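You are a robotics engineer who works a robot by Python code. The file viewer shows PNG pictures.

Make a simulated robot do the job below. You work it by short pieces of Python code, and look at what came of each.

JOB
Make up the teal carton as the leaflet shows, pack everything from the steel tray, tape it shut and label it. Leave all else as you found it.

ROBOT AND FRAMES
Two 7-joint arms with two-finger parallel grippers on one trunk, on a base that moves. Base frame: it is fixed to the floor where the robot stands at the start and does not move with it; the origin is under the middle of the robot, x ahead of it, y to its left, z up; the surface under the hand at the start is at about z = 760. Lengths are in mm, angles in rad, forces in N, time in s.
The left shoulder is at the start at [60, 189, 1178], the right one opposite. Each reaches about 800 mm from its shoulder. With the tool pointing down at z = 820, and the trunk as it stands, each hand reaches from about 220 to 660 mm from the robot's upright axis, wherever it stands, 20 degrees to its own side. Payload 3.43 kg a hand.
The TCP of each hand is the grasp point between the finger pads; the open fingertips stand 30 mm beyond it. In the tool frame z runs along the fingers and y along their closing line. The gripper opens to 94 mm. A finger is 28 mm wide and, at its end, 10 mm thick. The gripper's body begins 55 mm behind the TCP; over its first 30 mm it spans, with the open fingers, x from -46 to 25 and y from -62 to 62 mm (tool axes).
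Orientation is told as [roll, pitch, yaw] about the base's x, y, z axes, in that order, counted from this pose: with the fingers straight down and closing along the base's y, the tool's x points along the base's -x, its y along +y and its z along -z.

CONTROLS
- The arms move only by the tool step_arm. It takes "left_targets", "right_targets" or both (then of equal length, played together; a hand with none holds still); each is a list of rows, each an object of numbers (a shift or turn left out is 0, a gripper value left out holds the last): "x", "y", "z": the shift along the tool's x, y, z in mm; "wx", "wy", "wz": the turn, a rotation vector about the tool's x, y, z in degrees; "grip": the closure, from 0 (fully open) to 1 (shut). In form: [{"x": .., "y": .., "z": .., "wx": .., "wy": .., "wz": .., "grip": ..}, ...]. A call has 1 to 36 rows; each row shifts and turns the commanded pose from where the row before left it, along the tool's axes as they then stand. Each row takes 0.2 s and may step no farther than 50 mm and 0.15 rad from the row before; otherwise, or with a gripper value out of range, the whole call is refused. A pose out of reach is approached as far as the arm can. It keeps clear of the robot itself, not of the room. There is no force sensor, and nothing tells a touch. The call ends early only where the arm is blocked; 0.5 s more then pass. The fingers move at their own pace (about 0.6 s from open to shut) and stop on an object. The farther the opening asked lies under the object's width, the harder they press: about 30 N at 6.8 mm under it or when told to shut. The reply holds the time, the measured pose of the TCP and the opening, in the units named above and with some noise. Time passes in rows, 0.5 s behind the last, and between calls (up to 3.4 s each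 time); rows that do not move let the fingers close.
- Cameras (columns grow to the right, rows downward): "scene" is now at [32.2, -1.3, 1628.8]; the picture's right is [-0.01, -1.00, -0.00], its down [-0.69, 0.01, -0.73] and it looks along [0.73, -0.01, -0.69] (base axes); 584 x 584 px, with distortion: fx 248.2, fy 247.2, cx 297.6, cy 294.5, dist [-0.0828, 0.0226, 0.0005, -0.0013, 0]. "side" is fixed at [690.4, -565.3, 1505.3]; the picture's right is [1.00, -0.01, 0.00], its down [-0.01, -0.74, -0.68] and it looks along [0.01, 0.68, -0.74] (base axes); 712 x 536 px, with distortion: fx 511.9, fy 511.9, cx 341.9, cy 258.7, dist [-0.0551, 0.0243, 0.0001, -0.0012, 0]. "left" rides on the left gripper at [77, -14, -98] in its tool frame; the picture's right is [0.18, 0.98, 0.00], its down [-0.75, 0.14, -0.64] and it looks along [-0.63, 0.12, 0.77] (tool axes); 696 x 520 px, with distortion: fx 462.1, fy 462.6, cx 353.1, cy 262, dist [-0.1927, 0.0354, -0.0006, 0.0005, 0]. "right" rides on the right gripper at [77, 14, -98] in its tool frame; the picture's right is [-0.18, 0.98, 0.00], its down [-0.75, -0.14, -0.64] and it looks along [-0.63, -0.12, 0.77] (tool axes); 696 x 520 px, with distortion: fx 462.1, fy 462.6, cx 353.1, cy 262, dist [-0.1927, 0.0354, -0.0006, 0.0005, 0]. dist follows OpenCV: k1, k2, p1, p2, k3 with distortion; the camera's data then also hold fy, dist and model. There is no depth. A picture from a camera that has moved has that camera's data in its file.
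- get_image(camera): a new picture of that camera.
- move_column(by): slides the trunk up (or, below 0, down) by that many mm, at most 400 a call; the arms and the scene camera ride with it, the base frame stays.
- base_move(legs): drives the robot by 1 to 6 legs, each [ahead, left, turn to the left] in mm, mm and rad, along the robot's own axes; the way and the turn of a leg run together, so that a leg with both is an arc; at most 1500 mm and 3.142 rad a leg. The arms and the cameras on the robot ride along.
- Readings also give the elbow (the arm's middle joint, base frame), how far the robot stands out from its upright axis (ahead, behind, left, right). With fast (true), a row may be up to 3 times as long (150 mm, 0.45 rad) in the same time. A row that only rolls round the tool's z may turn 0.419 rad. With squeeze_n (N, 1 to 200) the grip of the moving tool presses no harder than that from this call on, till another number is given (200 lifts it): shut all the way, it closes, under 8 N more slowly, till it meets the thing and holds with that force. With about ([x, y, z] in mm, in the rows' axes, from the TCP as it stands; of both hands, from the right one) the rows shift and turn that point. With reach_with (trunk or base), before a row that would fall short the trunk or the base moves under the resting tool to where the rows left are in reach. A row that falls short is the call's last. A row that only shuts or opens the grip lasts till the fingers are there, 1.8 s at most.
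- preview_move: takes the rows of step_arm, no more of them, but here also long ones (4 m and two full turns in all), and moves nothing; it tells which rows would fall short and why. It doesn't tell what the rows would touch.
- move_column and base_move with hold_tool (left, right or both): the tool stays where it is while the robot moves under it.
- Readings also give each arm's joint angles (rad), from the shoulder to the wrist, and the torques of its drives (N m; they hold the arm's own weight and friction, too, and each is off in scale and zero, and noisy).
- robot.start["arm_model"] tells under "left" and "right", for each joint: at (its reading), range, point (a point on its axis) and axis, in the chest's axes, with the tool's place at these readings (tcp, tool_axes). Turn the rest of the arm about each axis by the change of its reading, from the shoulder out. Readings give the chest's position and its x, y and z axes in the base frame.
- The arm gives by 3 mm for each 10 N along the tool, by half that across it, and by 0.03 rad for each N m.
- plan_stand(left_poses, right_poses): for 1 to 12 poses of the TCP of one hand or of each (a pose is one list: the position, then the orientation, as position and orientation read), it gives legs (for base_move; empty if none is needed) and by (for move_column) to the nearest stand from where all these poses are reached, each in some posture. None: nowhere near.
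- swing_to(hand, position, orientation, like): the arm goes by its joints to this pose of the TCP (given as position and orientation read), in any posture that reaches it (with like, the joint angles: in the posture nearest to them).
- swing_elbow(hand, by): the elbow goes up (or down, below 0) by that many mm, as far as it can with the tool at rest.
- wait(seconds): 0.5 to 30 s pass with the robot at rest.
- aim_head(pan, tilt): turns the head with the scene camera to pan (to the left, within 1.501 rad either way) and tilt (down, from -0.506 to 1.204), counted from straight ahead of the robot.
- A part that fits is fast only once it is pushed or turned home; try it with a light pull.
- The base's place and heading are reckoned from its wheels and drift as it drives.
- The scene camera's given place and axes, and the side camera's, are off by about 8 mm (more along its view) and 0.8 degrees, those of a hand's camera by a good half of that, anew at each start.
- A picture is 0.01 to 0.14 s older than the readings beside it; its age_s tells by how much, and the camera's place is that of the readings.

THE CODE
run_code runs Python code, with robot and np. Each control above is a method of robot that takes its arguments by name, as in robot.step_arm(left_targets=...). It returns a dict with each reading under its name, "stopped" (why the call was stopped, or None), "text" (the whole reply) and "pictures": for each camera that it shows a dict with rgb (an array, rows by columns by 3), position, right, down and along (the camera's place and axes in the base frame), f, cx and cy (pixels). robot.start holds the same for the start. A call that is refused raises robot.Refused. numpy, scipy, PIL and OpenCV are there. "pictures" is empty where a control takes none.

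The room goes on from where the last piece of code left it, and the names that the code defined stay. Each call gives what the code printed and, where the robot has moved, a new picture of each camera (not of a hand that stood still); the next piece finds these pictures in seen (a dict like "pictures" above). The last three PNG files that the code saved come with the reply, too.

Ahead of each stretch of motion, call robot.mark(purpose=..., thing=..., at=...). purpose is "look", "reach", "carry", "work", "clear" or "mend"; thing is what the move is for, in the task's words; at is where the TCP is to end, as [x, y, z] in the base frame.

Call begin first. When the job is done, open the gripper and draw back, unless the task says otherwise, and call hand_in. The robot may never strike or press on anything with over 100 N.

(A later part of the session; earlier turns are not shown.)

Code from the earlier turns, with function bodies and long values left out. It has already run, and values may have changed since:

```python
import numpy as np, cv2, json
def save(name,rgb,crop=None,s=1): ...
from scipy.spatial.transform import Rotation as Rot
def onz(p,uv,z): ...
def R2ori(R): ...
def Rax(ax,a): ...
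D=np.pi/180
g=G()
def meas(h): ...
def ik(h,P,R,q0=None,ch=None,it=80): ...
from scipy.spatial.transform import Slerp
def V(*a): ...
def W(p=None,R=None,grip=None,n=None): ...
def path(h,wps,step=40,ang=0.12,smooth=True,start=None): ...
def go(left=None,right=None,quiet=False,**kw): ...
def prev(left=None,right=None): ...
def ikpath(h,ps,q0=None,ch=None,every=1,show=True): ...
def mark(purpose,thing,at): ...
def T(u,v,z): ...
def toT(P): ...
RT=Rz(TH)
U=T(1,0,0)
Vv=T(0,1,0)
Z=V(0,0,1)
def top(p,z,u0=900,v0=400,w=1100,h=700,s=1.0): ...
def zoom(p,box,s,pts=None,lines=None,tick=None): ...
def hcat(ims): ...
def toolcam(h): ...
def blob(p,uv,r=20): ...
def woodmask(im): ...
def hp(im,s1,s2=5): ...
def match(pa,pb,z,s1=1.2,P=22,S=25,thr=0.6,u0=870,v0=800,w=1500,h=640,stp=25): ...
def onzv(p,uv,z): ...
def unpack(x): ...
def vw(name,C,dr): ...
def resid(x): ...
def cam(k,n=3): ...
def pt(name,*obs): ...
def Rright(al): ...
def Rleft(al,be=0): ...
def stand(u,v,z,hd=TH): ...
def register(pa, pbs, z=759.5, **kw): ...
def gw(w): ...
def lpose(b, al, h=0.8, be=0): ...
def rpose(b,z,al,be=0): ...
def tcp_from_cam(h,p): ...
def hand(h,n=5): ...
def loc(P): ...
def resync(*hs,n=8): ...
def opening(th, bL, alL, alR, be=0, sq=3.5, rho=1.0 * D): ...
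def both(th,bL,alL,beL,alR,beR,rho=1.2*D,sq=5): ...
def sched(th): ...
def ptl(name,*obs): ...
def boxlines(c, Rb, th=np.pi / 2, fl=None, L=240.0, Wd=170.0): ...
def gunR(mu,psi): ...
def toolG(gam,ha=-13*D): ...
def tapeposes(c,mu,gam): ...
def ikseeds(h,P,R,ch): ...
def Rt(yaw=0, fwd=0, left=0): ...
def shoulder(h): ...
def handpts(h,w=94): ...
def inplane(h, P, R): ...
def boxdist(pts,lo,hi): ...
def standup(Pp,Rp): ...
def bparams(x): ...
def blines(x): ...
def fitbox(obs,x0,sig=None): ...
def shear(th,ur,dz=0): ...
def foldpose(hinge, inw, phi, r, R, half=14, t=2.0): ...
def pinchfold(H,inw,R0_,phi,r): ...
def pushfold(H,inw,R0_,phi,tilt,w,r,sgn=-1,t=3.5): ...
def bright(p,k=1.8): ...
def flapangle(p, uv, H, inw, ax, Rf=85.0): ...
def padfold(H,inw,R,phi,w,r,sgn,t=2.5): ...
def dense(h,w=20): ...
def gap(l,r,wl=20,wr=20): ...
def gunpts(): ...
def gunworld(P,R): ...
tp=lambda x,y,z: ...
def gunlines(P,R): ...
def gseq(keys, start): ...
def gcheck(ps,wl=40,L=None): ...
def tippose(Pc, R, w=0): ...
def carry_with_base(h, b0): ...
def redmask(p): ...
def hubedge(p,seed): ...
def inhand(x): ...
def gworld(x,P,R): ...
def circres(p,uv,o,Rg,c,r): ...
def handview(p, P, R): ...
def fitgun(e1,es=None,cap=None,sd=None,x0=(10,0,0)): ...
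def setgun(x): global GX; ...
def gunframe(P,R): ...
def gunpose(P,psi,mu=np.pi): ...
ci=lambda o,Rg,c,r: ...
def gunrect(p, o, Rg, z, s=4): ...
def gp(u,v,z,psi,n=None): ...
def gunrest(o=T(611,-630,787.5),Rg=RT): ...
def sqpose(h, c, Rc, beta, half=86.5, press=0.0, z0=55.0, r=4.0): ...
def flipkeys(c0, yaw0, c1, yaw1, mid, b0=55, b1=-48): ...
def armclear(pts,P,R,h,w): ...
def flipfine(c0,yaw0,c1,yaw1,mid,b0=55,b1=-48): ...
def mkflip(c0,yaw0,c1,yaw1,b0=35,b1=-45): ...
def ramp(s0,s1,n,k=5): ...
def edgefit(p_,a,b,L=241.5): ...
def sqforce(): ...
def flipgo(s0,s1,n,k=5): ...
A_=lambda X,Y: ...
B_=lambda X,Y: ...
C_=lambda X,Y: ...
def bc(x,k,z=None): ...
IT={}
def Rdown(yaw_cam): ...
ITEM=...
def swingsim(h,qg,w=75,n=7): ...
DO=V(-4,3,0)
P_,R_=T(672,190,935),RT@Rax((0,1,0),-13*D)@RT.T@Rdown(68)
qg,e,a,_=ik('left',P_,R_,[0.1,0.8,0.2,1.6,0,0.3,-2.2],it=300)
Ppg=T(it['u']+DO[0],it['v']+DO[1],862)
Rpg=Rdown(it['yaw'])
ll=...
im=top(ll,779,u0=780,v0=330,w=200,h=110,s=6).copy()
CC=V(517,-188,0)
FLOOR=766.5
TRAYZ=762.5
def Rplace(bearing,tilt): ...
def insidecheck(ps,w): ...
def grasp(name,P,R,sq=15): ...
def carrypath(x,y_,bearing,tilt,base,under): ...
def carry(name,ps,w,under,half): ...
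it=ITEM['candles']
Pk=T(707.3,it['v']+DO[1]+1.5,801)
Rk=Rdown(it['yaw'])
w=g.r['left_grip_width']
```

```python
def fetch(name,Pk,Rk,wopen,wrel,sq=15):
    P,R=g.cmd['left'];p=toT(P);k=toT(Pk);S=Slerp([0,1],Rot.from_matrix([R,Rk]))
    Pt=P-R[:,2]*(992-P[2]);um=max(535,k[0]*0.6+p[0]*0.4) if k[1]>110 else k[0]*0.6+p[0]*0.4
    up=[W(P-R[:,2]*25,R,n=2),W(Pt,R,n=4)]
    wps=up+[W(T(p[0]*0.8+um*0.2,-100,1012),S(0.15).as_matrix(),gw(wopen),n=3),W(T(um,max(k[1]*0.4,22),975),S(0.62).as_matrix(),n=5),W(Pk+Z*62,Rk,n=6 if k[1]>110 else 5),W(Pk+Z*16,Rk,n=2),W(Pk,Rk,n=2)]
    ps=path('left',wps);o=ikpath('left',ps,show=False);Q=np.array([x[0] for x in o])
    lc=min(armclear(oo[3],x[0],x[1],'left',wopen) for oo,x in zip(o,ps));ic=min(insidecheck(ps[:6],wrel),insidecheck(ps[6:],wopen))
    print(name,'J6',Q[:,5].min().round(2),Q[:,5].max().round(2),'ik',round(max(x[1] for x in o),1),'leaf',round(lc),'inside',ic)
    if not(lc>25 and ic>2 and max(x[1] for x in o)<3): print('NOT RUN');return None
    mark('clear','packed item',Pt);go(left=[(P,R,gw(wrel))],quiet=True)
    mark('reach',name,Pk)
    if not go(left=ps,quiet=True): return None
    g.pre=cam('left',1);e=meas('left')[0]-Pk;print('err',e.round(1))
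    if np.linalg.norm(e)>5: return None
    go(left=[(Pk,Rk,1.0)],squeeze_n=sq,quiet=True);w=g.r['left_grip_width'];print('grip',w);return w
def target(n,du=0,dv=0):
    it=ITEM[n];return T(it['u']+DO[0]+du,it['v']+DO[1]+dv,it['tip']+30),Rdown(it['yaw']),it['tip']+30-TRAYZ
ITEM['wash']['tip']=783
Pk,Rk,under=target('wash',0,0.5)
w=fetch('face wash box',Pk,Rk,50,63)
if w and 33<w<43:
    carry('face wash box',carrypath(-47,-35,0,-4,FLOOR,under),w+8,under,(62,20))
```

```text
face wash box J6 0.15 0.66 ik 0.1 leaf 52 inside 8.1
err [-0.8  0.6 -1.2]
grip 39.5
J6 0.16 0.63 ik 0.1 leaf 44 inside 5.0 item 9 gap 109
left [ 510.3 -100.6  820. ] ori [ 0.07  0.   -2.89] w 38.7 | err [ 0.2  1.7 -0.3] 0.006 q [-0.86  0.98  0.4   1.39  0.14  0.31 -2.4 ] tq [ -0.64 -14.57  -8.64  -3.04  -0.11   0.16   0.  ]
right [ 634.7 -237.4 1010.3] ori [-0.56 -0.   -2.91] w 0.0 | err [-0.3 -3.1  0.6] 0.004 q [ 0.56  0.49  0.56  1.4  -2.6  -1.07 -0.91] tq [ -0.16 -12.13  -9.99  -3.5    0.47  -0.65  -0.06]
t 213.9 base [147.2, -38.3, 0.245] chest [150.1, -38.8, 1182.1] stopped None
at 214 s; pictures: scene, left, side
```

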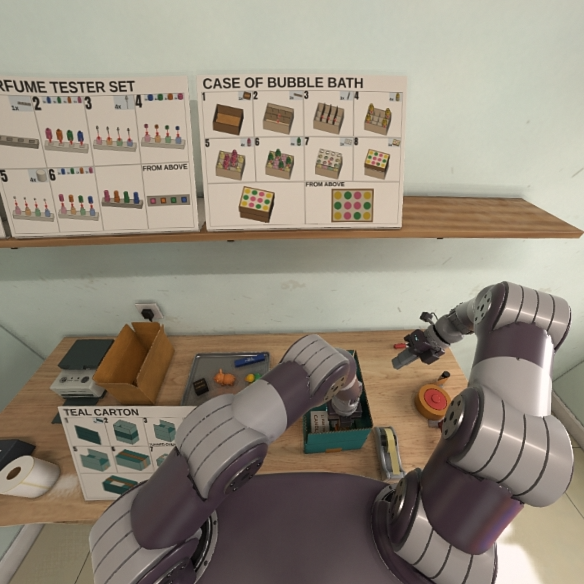

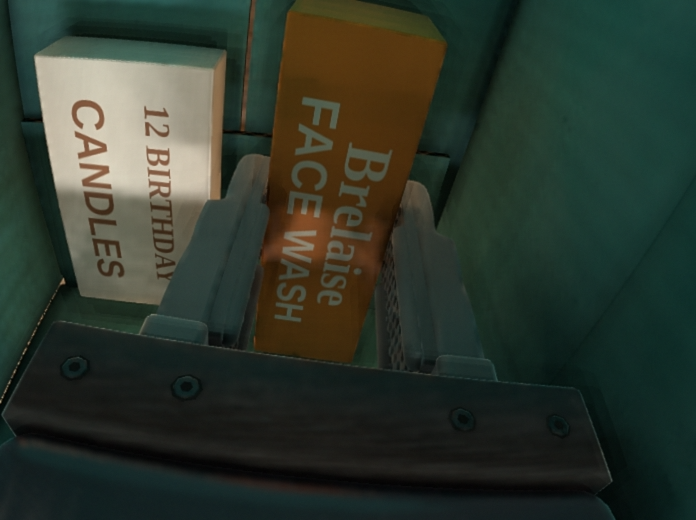

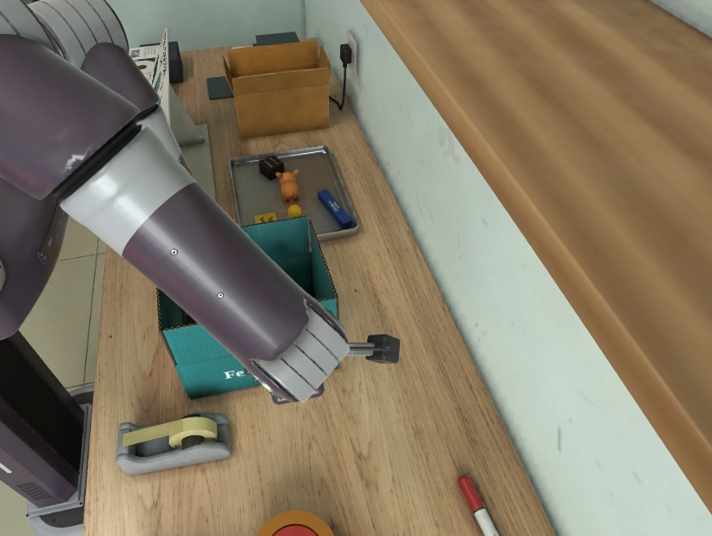

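```python
ll=cam('left');cs=[toT(onz(ll,uv,789))-CC for uv in((34,54),(226,50),(80,296))];print(np.round(cs,1))
cc_=(cs[1]+cs[2])/2
ITEM['soap']['tip']=770
Pk,Rk,under=target('soap',-1,0.5)
w=fetch('soap box',Pk,Rk,52,47)
if w and 37<w<47:
    carry('soap box',carrypath(float(np.clip(cc_[0],-58,-45)),float(np.clip(cc_[1],24,30)),0,2,FLOOR+22.3,under),w+8,under,(38,22))
```

```text
[[  -4.6   57.9  789. ]
 [   1.4    0.3  789. ]
 [-102.9   58.1  789. ]]
soap box J6 0.21 0.58 ik 0.1 leaf 77 inside 5.6
err [0.3 0.9 1.9]
grip 43.5
J6 0.23 0.64 ik 0.1 leaf 80 inside 7.5 item 29 gap 155
left [492.2 -42.9 828.3] ori [-0.03  0.   -2.89] w 43.5 | err [ 1.4 -1.9 -0.4] 0.007 q [-0.81  0.86  0.5   1.5  -0.09  0.3  -2.24] tq [ -0.13 -14.3   -7.96  -2.28   0.     0.16  -0.03]
right [ 634.7 -237.5 1010.3] ori [-0.56 -0.   -2.91] w 0.0 | err [-0.3 -3.2  0.6] 0.004 q [ 0.56  0.49  0.56  1.4  -2.61 -1.07 -0.91] tq [ -0.12 -11.62 -10.15  -3.89   0.43  -0.71  -0.01]
t 226.0 base [147.2, -38.3, 0.245] chest [149.8, -39.0, 1182.3] stopped None
at 226 s; pictures: scene, left, side
```

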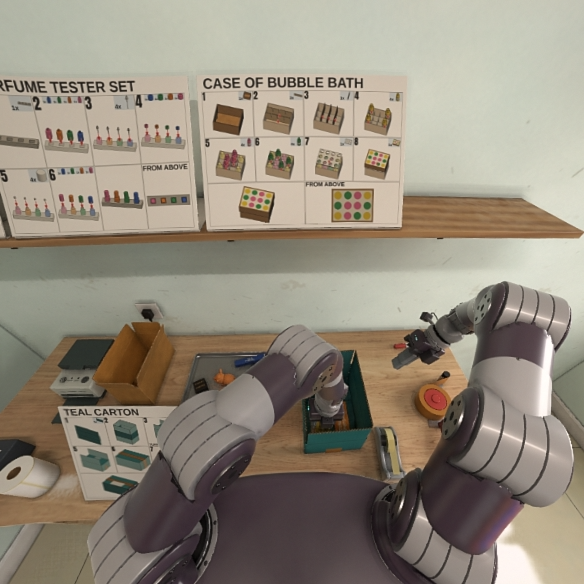

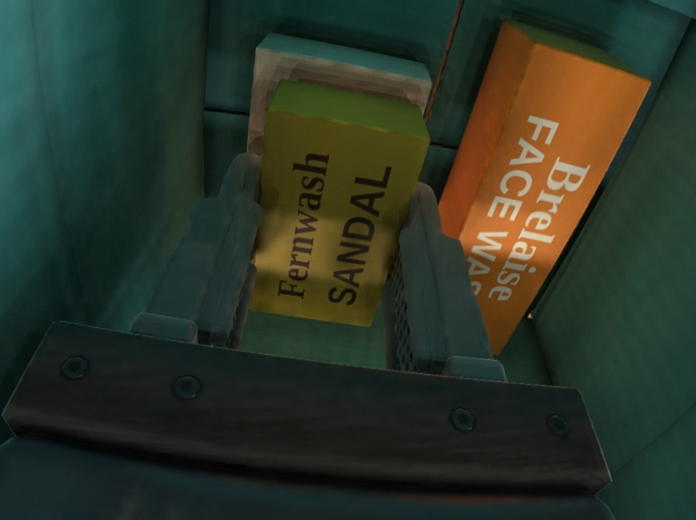

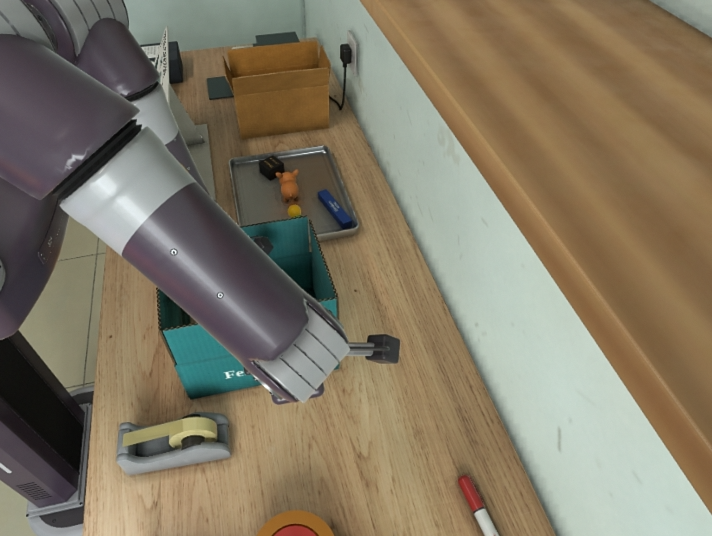

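```python
ll=cam('left');cs=[toT(onz(ll,uv,802))-CC for uv in((534,42),(652,82),(499,354))];print(np.round(cs,1));cw=(cs[0]+cs[2])/2;print(cw)
Pk,Rk,under=target('balm',-0.5,0.5)
w=fetch('lip balm box',Pk,Rk,54,52)
if w and 33<w<44:
    carry('lip balm box',carrypath(-54,float(np.clip(cw[1],-37,-30)),0,-4,FLOOR+35.4-1,under),w+8,under,(21,21))
```

```text
[[  16.6  -17.6  802. ]
 [  16.8  -56.7  802. ]
 [-105.1  -56.9  802. ]]
[-44.23 -37.23 802.  ]
lip balm box J6 0.31 0.63 ik 0.1 leaf 71 inside 7.9
err [ 1.7 -0.2 -0.3]
grip 41.2
J6 0.35 0.62 ik 0.0 leaf 66 inside 3.0 item 22 gap 109
left [ 504.6 -105.5  840.8] ori [ 0.07  0.   -2.89] w 41.2 | err [ 0.9  0.5 -0.9] 0.006 q [-0.88  0.86  0.52  1.36  0.13  0.35 -2.37] tq [  0.31 -13.81  -7.37  -2.49  -0.15   0.13   0.03]
right [ 634.  -238.6 1010.1] ori [-0.56  0.   -2.91] w 0.0 | err [-1.  -4.3  0.4] 0.005 q [ 0.56  0.49  0.56  1.4  -2.61 -1.07 -0.91] tq [  0.19 -11.86 -10.42  -3.61   0.48  -0.63  -0.07]
t 242.3 base [147.2, -38.3, 0.245] chest [150.1, -38.6, 1182.2] stopped None
at 242 s; pictures: scene, left, side
```

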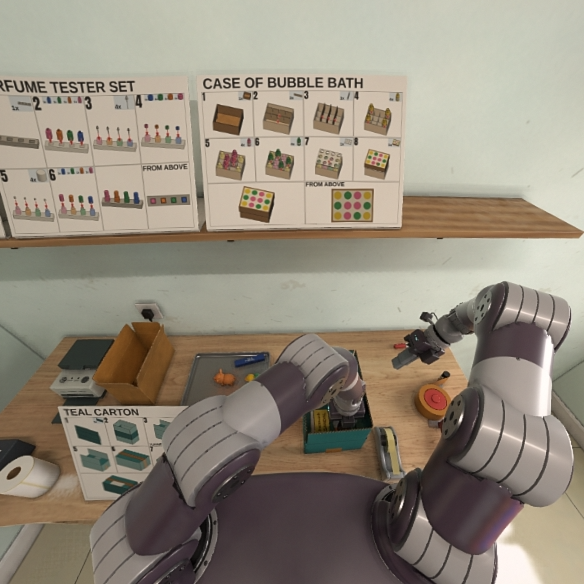

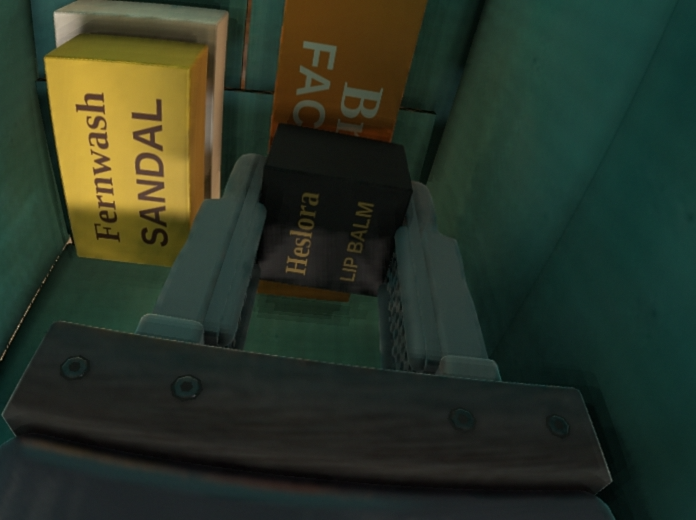

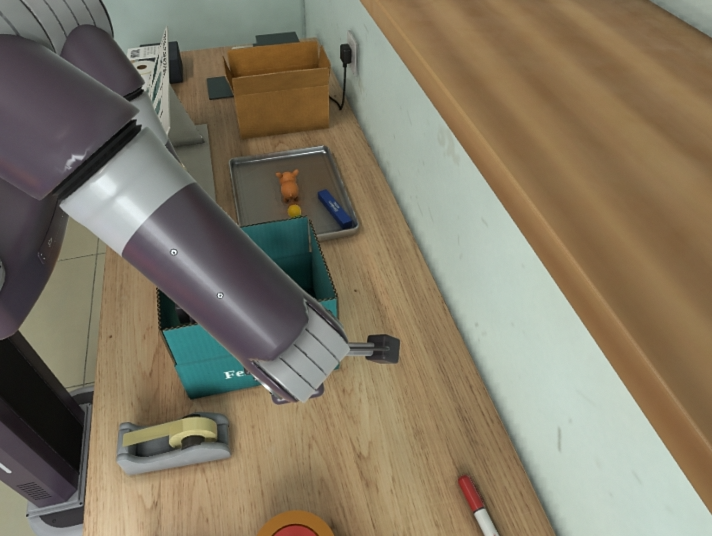

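```python
ll=cam('left');cs=[toT(onz(ll,uv,814))-CC for uv in((45,57),(207,67),(77,256))];print(np.round(cs,1));cw=(cs[1]+cs[2])/2;print(cw)
ITEM['kohl']['tip']=767.5
Pk,Rk,under=target('kohl',-0.5,0)
w=fetch('kohl box',Pk,Rk,31,49)
if w and 15<w<25:
    carry('kohl box',carrypath(-51,float(np.clip(cw[1],22,30)),0,2,FLOOR+47.3-0.5,under),w+8,under,(58,11))
```

```text
[[-13.1  48.  814. ]
 [-12.1   1.  814. ]
 [-85.9  48.9 814. ]]
[-48.99  24.96 814.  ]
kohl box J6 0.36 0.79 ik 0.1 leaf 117 inside 3.6
err [-1.8  0.4 -0.6]
grip 21.0
J6 0.35 0.77 ik 0.1 leaf 109 inside 13.0 item 9 gap 153
left [493.1 -45.7 849.4] ori [-0.04 -0.   -2.9 ] w 21.2 | err [ 1.5 -0.6 -1.3] 0.002 q [-0.81  0.78  0.54  1.5  -0.07  0.35 -2.27] tq [ -0.16 -13.77  -7.97  -2.25  -0.18   0.15   0.01]
right [ 634.3 -238.5 1010. ] ori [-0.56  0.   -2.91] w 0.0 | err [-0.7 -4.2  0.3] 0.005 q [ 0.56  0.46  0.61  1.36 -2.61 -1.09 -0.9 ] tq [  0.19 -11.59 -10.23  -3.73   0.52  -0.7   -0.06]
t 256.9 base [147.2, -38.3, 0.245] chest [149.0, -38.8, 1180.7] stopped None
at 257 s; pictures: scene, left, side
```

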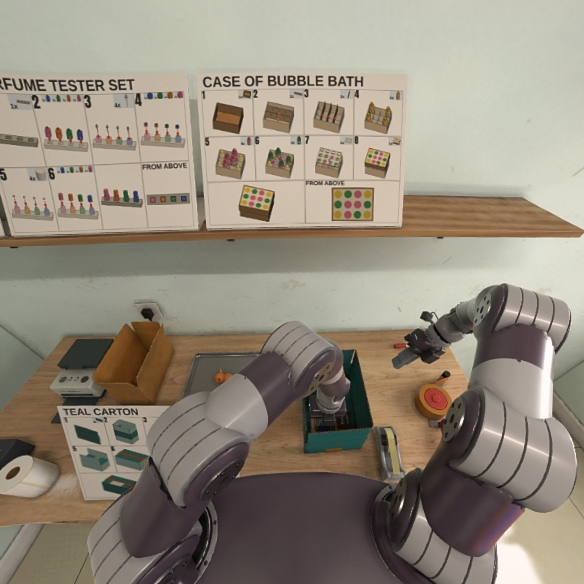

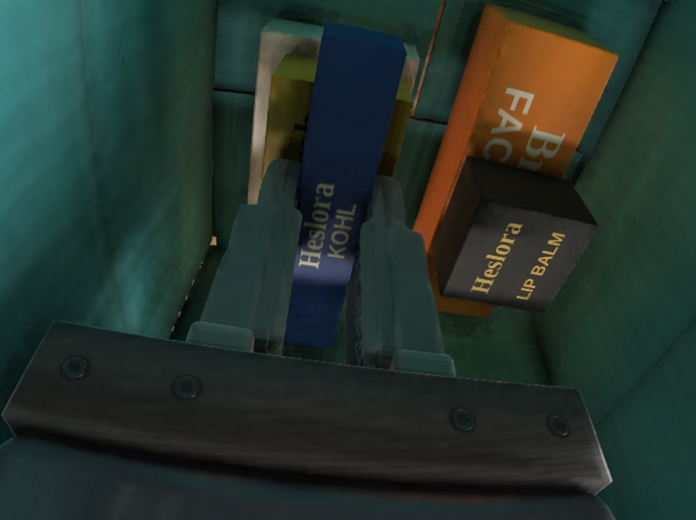

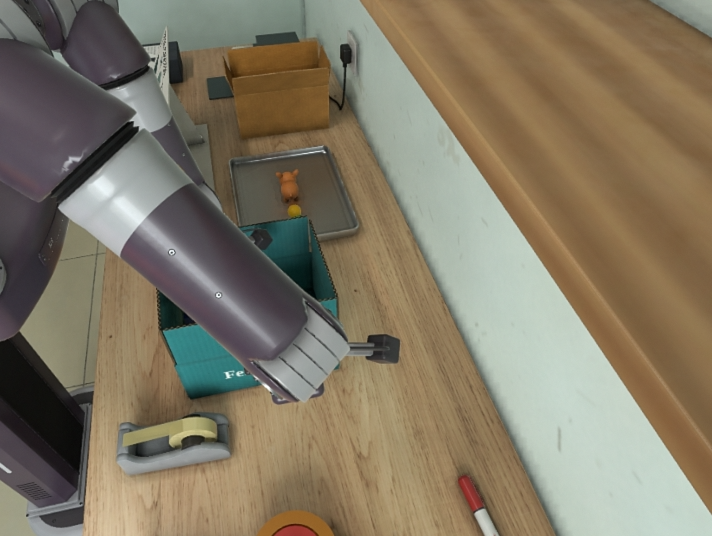

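```python
PITCH=0
def Rplace(bearing,tilt): return RT@Rax((1,0,0),tilt*D)@Rax((0,1,0),-PITCH*D)@RT.T@Rdown(bearing)
ITEM['rabbit'].update(u=639,v=158.5,tip=772)
Pk,Rk,under=target('rabbit')
w=fetch('orange toy',Pk,Rk,56,30,sq=12)
PITCH=5
if w and 26<w<42:
    ps=carrypath(71,28,180,2,FLOOR+2,under)
    carry('orange toy',ps,w+10,under,(32,24))
```

```text
orange toy J6 0.37 0.65 ik 0.1 leaf 87 inside 13.3
err [-1.6  1.7  2. ]
grip 37.1
J6 0.45 0.77 ik 0.0 leaf 102 inside 6.0 item 12 gap 142
left [610.6 -14.5 810.1] ori [ 0.04 -0.09  0.24] w 37.1 | err [ 1.4 -1.9 -0.3] 0.002 q [-0.65  1.08  0.43  1.09 -0.17  0.5   0.8 ] tq [ -0.29 -16.57  -8.52  -3.43  -0.09   0.01   0.01]
right [ 634.8 -238.  1010.1] ori [-0.56 -0.   -2.91] w 0.0 | err [-0.2 -3.7  0.4] 0.002 q [ 0.57  0.46  0.61  1.36 -2.61 -1.09 -0.9 ] tq [ -0.08 -11.72 -10.48  -3.84   0.48  -0.69  -0.04]
t 269.8 base [147.2, -38.3, 0.245] chest [150.3, -38.8, 1180.4] stopped None
at 270 s; pictures: scene, left, side
```

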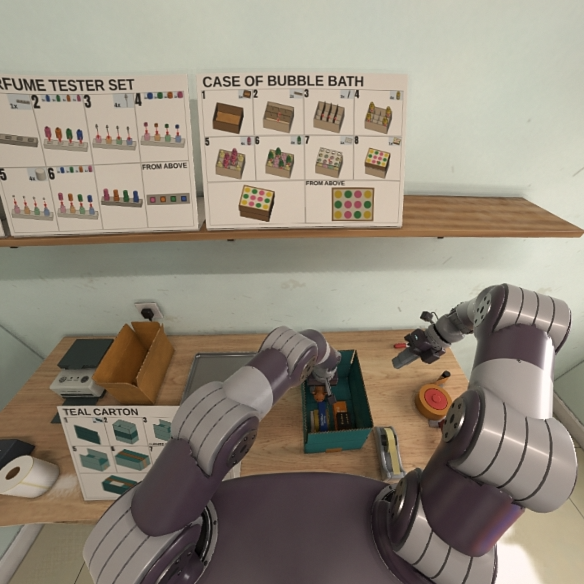

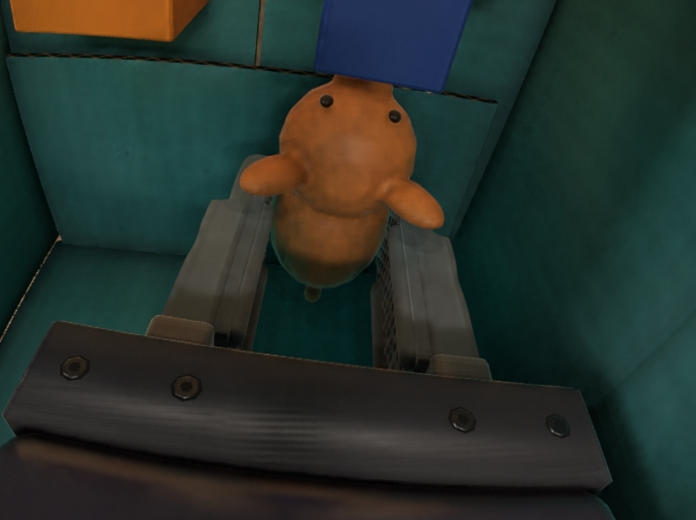

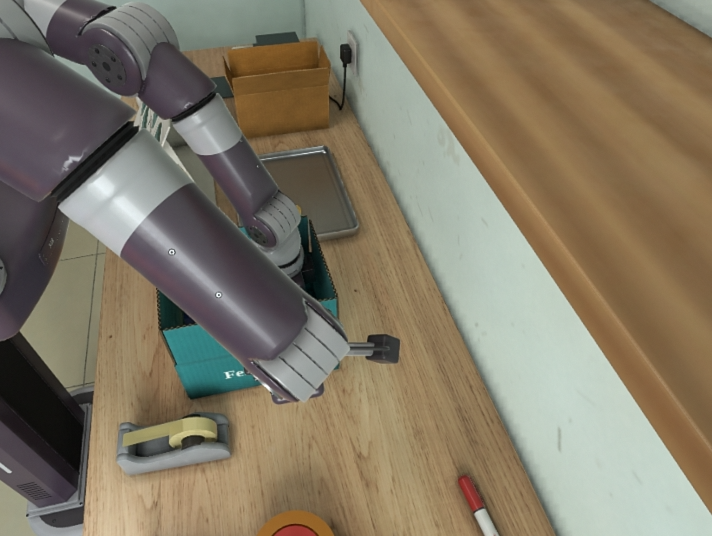

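```python
ITEM['duck'].update(u=639.3,v=55.5,tip=771)
Pk,Rk,under=target('duck')
w=fetch('duck toy',Pk,Rk,60,47,sq=12)
if w and 30<w<50:
    ps=carrypath(71,-35,180,-4,FLOOR+1,under)
    carry('duck toy',ps,w+8,under,(30,23))
```

```text
duck toy J6 0.44 0.74 ik 0.1 leaf 106 inside 6.7
err [ 0.5  2.9 -1.2]
grip 39.7
J6 0.45 0.72 ik 0.0 leaf 99 inside 4.8 item 14 gap 97
left [625.5 -73.4 808.8] ori [-0.07 -0.09  0.25] w 39.7 | err [ 1.   0.3 -0.5] 0.006 q [-0.71  1.18  0.35  0.97 -0.02  0.52  0.73] tq [  0.09 -17.4   -8.75  -3.87  -0.05  -0.03  -0.04]
right [ 634.3 -237.2 1009.6] ori [-0.56 -0.   -2.91] w 0.0 | err [-0.7 -2.9 -0.1] 0.002 q [ 0.56  0.46  0.61  1.36 -2.61 -1.09 -0.9 ] tq [  0.01 -11.54 -10.22  -3.72   0.49  -0.68  -0.07]
t 282.0 base [147.2, -38.3, 0.245] chest [150.4, -39.1, 1178.6] stopped None
at 282 s; pictures: scene, left, side
```

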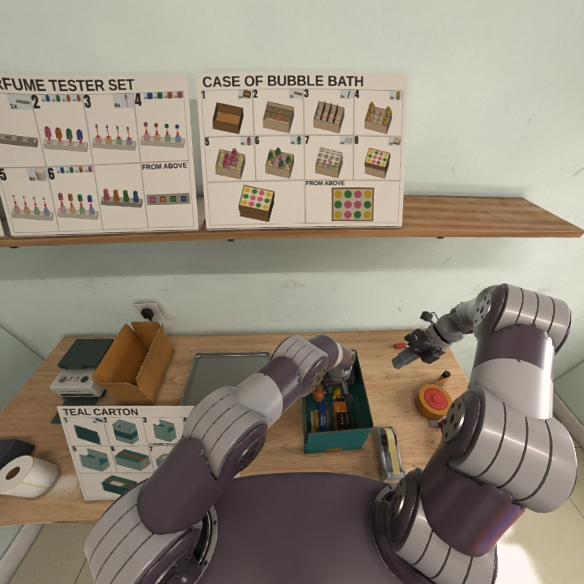

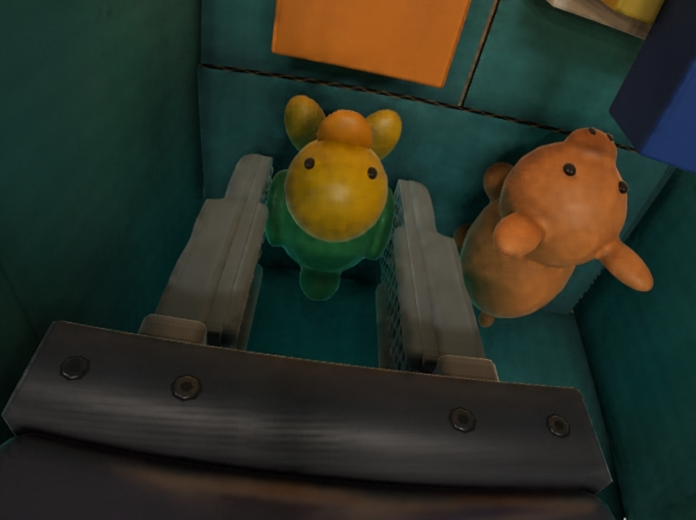

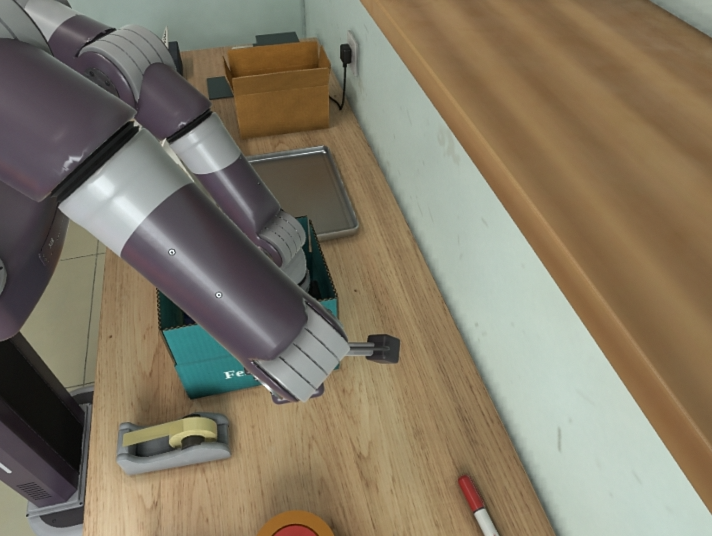

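```python
HS_Z,HL_Z=860.3,863.5
def tipon(C,n,R,w=0,finger=0):
    # TCP such that the fingertip corner furthest along -n touches the plane through C, with that finger's tip centred on C along the hinge
    ys={0:(-w/2-10,w/2+10),1:(w/2,w/2+10),-1:(-w/2-10,-w/2)}[finger]
    cs=np.array([(x,y_,30) for x in(-14,14) for y_ in ys])@R.T;d=cs@n;wt=np.exp(-(d-d.min())/0.7);return C-(wt@cs)/wt.sum()
def flapC(hinge,inw,phi,r):
    d=Z*np.cos(phi*D)+inw*np.sin(phi*D);n=Z*np.sin(phi*D)-inw*np.cos(phi*D);return hinge+d*r+n*1.5,n
cc=T(CC[0],CC[1],0)
RLs_=RT@Rax((1,0,0),-4*D)@RT.T@Rdown(90);print(RT.T@RLs_)
RRs_=Rt(np.pi,0,22*D)
def lshort(phi,r,back=0):
    C,n=flapC(cc-U*120+Vv*46+Z*HS_Z,U,phi,r);return C+n*back+U*47-RLs_[:,2]*30
def rshort(phi,r,back=0):
    C,n=flapC(cc+U*120-Vv*38+Z*HS_Z,-U,phi,r);return C+n*back+U*14+Z*3.5-RRs_[:,2]*30
P,R=g.cmd['left'];Pt=P-R[:,2]*(995-P[2])
aL=path('left',[W(P-R[:,2]*25,R,n=2),W(Pt,R,n=4),W(lshort(0,62,12)+Z*58+U*25,Slerp([0,1],Rot.from_matrix([R,RLs_]))(0.8).as_matrix(),0.0,n=9),W(lshort(0,62,12)+Z*35,RLs_,n=2),W(lshort(0,62,10),RLs_,n=2)])
p0,Rr0=g.cmd['right']
aR=path('right',[W(p0,Rr0,n=6),W(rshort(0,62,16)+Z*45-Vv*45,RRs_,n=8),W(rshort(0,62,14)+Z*20-Vv*6,RRs_,n=3),W(rshort(0,62,10),RRs_,n=2)])
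fR=[(rshort(a,62),RRs_,None) for a in(0,12,25,38,50,61,70,77,78,78,78,78)]
fL=[(lshort(a,r,b),RLs_,None) for a,r,b in((0,62,5),(2,62,0),(13,62,0),(25,63,0),(37,65,0),(48,68,0),(58,72,0),(66,75,0),(73,76.3,0),(82,73.7,0),(89,73,0),(93,73,0))]
def show(psl,psr,wl,wr,every=3):
    ol=ikpath('left',psl,show=False) if psl else None;orr=ikpath('right',psr,show=False) if psr else None
    N=max(len(psl or []),len(psr or []))
    for i in list(range(0,N,every))+[N-1]:
        l=psl[min(i,len(psl)-1)] if psl else meas('left');r=psr[min(i,len(psr)-1)] if psr else meas('right')
        s=f'{i} gap {gap(l,r,wl,wr):.0f}'
        if psl: o=ol[min(i,len(psl)-1)];s+=f' L {(toT(l[0])-CC).round()} {o[0].round(1)} {o[1]:.0f}'
        if psr: o=orr[min(i,len(psr)-1)];s+=f' R {(toT(r[0])-CC).round()} {o[0].round(1)} {o[1]:.0f}'
        print(s)
show(aL+fL,aR+fR,94,0);print(len(aL),len(aR),insidecheck(aL[:6],48),[insidecheck([x],94) for x in aL[6:]])
prev(left=aL+fL,right=aR+fR)
```

```text
[[ 0.    1.   -0.  ]
 [ 1.   -0.   -0.07]
 [-0.07  0.   -1.  ]]
0 gap 96 L [ 70. -34. 818.] [-0.7  1.1  0.4  1.  -0.   0.5  0.7] 0 R [  42. -193. 1010.] [ 0.6  0.5  0.6  1.4 -2.6 -1.1 -0.9] 0
3 gap 81 L [ 64. -29. 921.] [-0.7  0.8  0.4  1.2 -0.   0.6  0.7] 0 R [  42. -193. 1010.] [ 0.6  0.5  0.6  1.4 -2.6 -1.1 -0.9] 0
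6 gap 87 L [ 48. -17. 998.] [-0.7  0.6  0.4  1.3  0.   0.7  0.6] 0 R [  47. -190. 1009.] [ 0.5  0.5  0.6  1.4 -2.6 -1.1 -0.9] 0
9 gap 84 L [  12.    9. 1006.] [-0.7  0.5  0.4  1.5  0.   0.6  0.1] 0 R [  94. -157. 1007.] [ 0.4  0.5  0.6  1.3 -2.6 -1.  -0.7] 0
12 gap 137 L [ -33.   37. 1010.] [-0.7  0.3  0.5  1.7  0.1  0.5 -0.3] 0 R [ 144. -109. 1001.] [ 0.2  0.6  0.5  1.2 -2.7 -1.  -0.5] 0
15 gap 129 L [ -77.   49. 1002.] [-0.8  0.2  0.6  1.8  0.1  0.5 -0.7] 0 R [152. -64. 984.] [ 0.1  0.7  0.5  1.1 -2.7 -0.9 -0.4] 0
18 gap 127 L [-85.  48. 952.] [-0.8  0.3  0.6  1.8  0.1  0.4 -0.9] 0 R [146. -49. 954.] [ 0.1  0.7  0.6  1.2 -2.6 -0.9 -0.5] 0
21 gap 70 L [-61.  48. 951.] [-0.7  0.4  0.6  1.7  0.1  0.4 -1. ] 0 R [109. -49. 948.] [ 0.1  0.6  0.6  1.3 -2.6 -0.8 -0.6] 0
24 gap 33 L [-23.  48. 937.] [-0.7  0.5  0.6  1.6  0.1  0.4 -1. ] 0 R [ 81. -49. 923.] [ 0.1  0.5  0.7  1.4 -2.5 -0.7 -0.7] 0
27 gap 32 L [ -0.  48. 914.] [-0.6  0.6  0.6  1.5  0.1  0.4 -1. ] 0 R [ 74. -49. 906.] [ 0.1  0.5  0.8  1.4 -2.5 -0.6 -0.7] 0
30 gap 34 L [ -0.  48. 888.] [-0.6  0.6  0.6  1.5  0.1  0.4 -1.1] 0 R [ 74. -49. 906.] [ 0.1  0.5  0.8  1.4 -2.5 -0.6 -0.7] 0
30 gap 34 L [ -0.  48. 888.] [-0.6  0.6  0.6  1.5  0.1  0.4 -1.1] 0 R [ 74. -49. 906.] [ 0.1  0.5  0.8  1.4 -2.5 -0.6 -0.7] 0
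19 19 5.4 [99, 99, 99, 99, 99, 99, 99, 99, 99, 99, 99, np.float64(23.0), np.float64(21.5)]
34 rows: every row is in reach
at 282 s; pictures: scene, side
```

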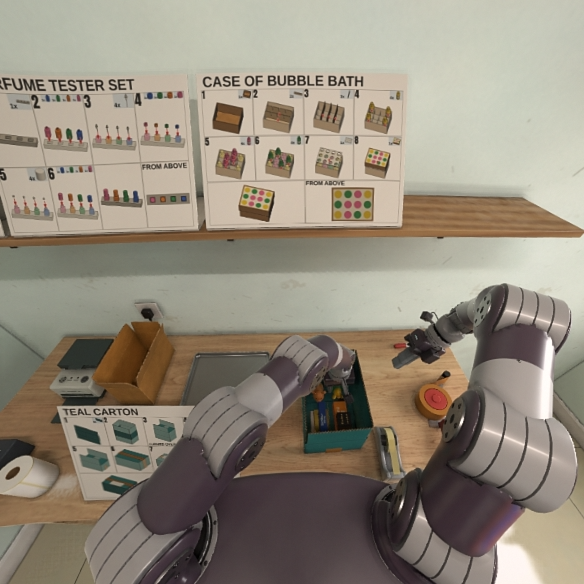

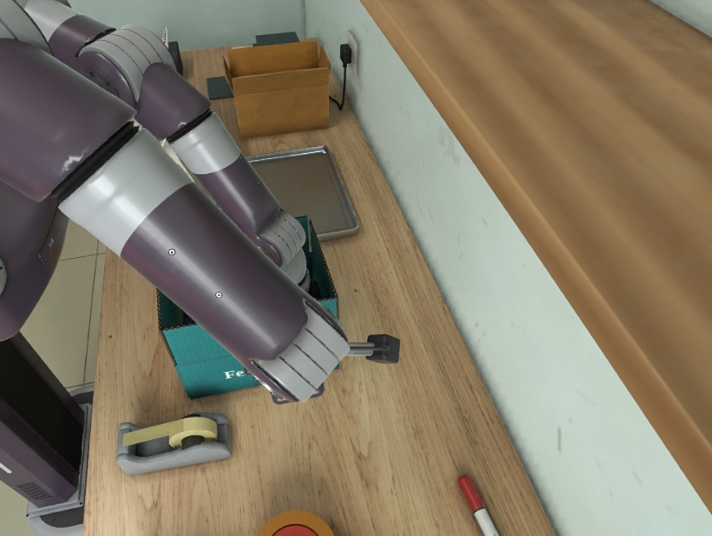

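```python
P,R=g.cmd['left'];mark('clear','duck toy',Pt);go(left=[(P,R,gw(48))],quiet=True,squeeze_n=200)
mark('reach','short top flaps',aL[-1][0]);go(left=aL[:16],right=aR[:16])
sd=cam('side',4);sc=cam('scene',6);ll=cam('left');rr=cam('right')
rim=[[T(CC[0]+a*120,CC[1]+b*85,z) for a,b in((1,1),(1,-1),(-1,-1),(-1,1),(1,1))] for z in(946.5,862)]
save('a.png',hcat([zoom(ll,(0,0,696,400),1.2,lines=rim),zoom(rr,(0,0,696,400),1.2,lines=rim)]))
save('b.png',zoom(sd,(140,200,360,410),4,lines=[[p+T(3,-6,0) for p in l] for l in rim]))
```

```text
left [ 460.6  -26.  1000.5] ori [-0.   -0.08 -1.17] w 93.5 | err [ 0.1  2.3 -1.7] 0.004 q [-0.77  0.22  0.58  1.81  0.1   0.48 -0.73] tq [-0.15 -9.32 -8.11 -3.37 -0.03  0.09  0.02]
right [708.4 -85.7 987.6] ori [-0.39  0.   -2.9 ] w 0.0 | err [-1.5 -3.   4. ] 0.004 q [ 0.15  0.65  0.51  1.16 -2.66 -0.93 -0.47] tq [ -0.57 -14.11 -11.37  -4.21   0.37  -0.43   0.  ]
t 287.4 base [147.2, -38.3, 0.245] chest [148.0, -37.4, 1179.3] stopped None
at 287 s; pictures: scene, right, left, side, a.png, b.png
```

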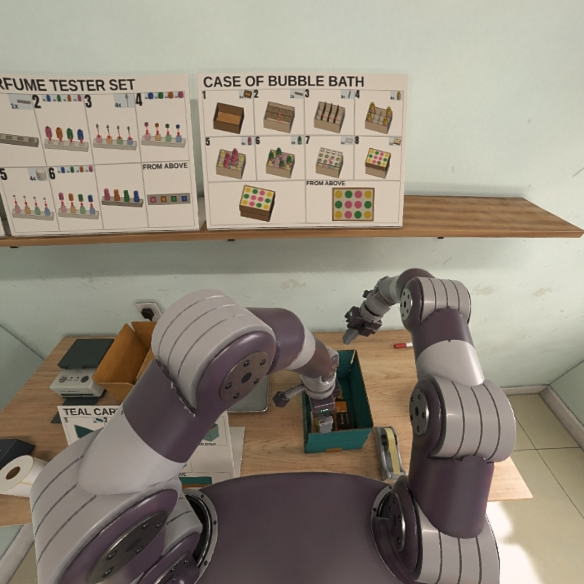

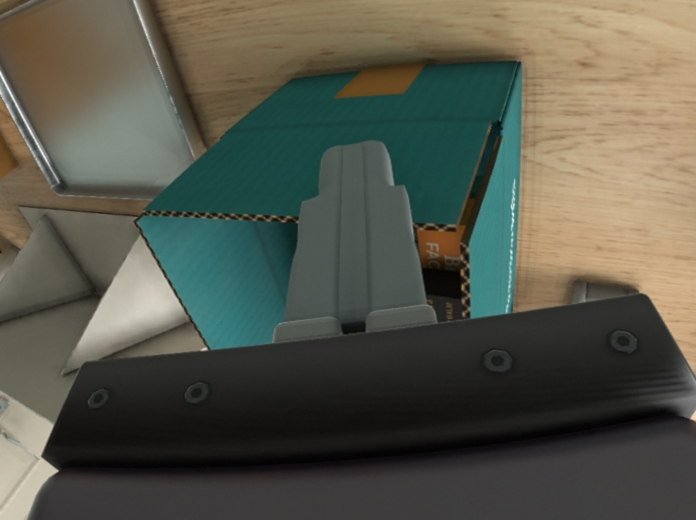

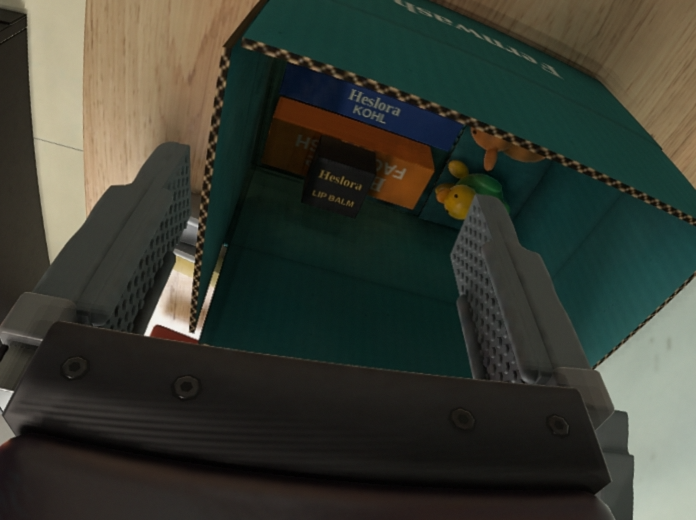

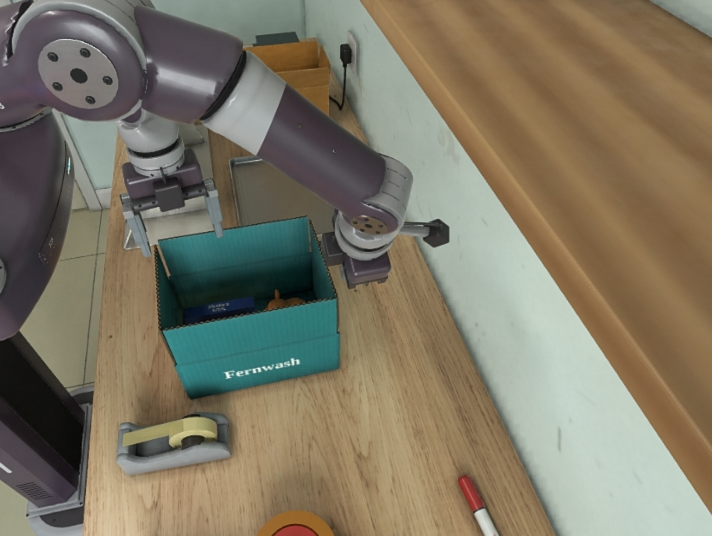

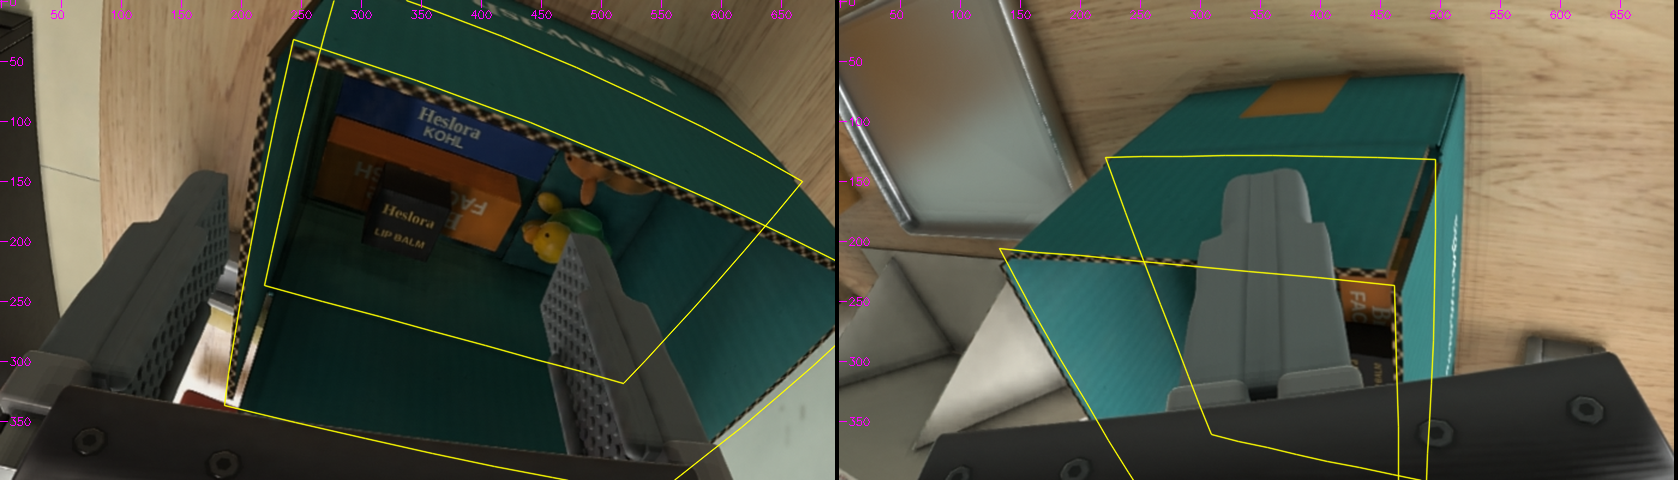

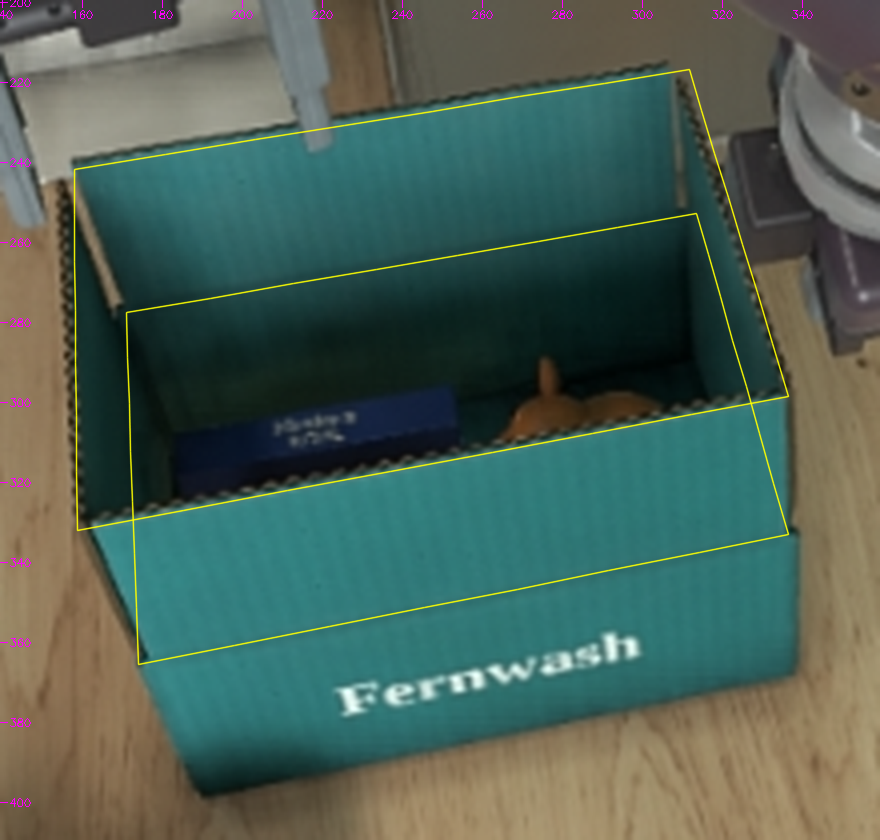

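```python
resync('right')
mark('work','fold the short top flaps',fL[-1][0])
ext=lambda a:[(a[0][0]-U*2,a[0][1],None),(a[1][0]-U*2,a[1][1],None),(a[2][0]-U*2,a[2][1],None)]
go(left=ext(aL[16:])+fL,right=aR[16:]+fR)
sd=cam('side',4);sc=cam('scene',4)
save('b.png',zoom(sd,(140,200,360,410),4))
```

```text
left [536.7  -8.8 894.4] ori [ 0.01 -0.06 -1.32] w 93.6 | err [1.2 1.5 6.5] 0.011 q [-0.64  0.64  0.6   1.46  0.12  0.41 -1.03] tq [-1.06 -5.58 -2.81  0.25  0.13  0.11  0.07]
right [632.3 -86.4 909. ] ori [-0.35  0.01 -2.89] w 0.0 | err [1.7 0.5 3. ] 0.034 q [ 0.12  0.55  0.74  1.37 -2.5  -0.61 -0.69] tq [-0.14 -5.88 -3.19  1.24  0.16 -1.13  0.23]
t 291.0 base [147.2, -38.3, 0.245] chest [147.2, -37.9, 1179.3] stopped None
at 291 s; pictures: scene, right, left, side, b.png
```

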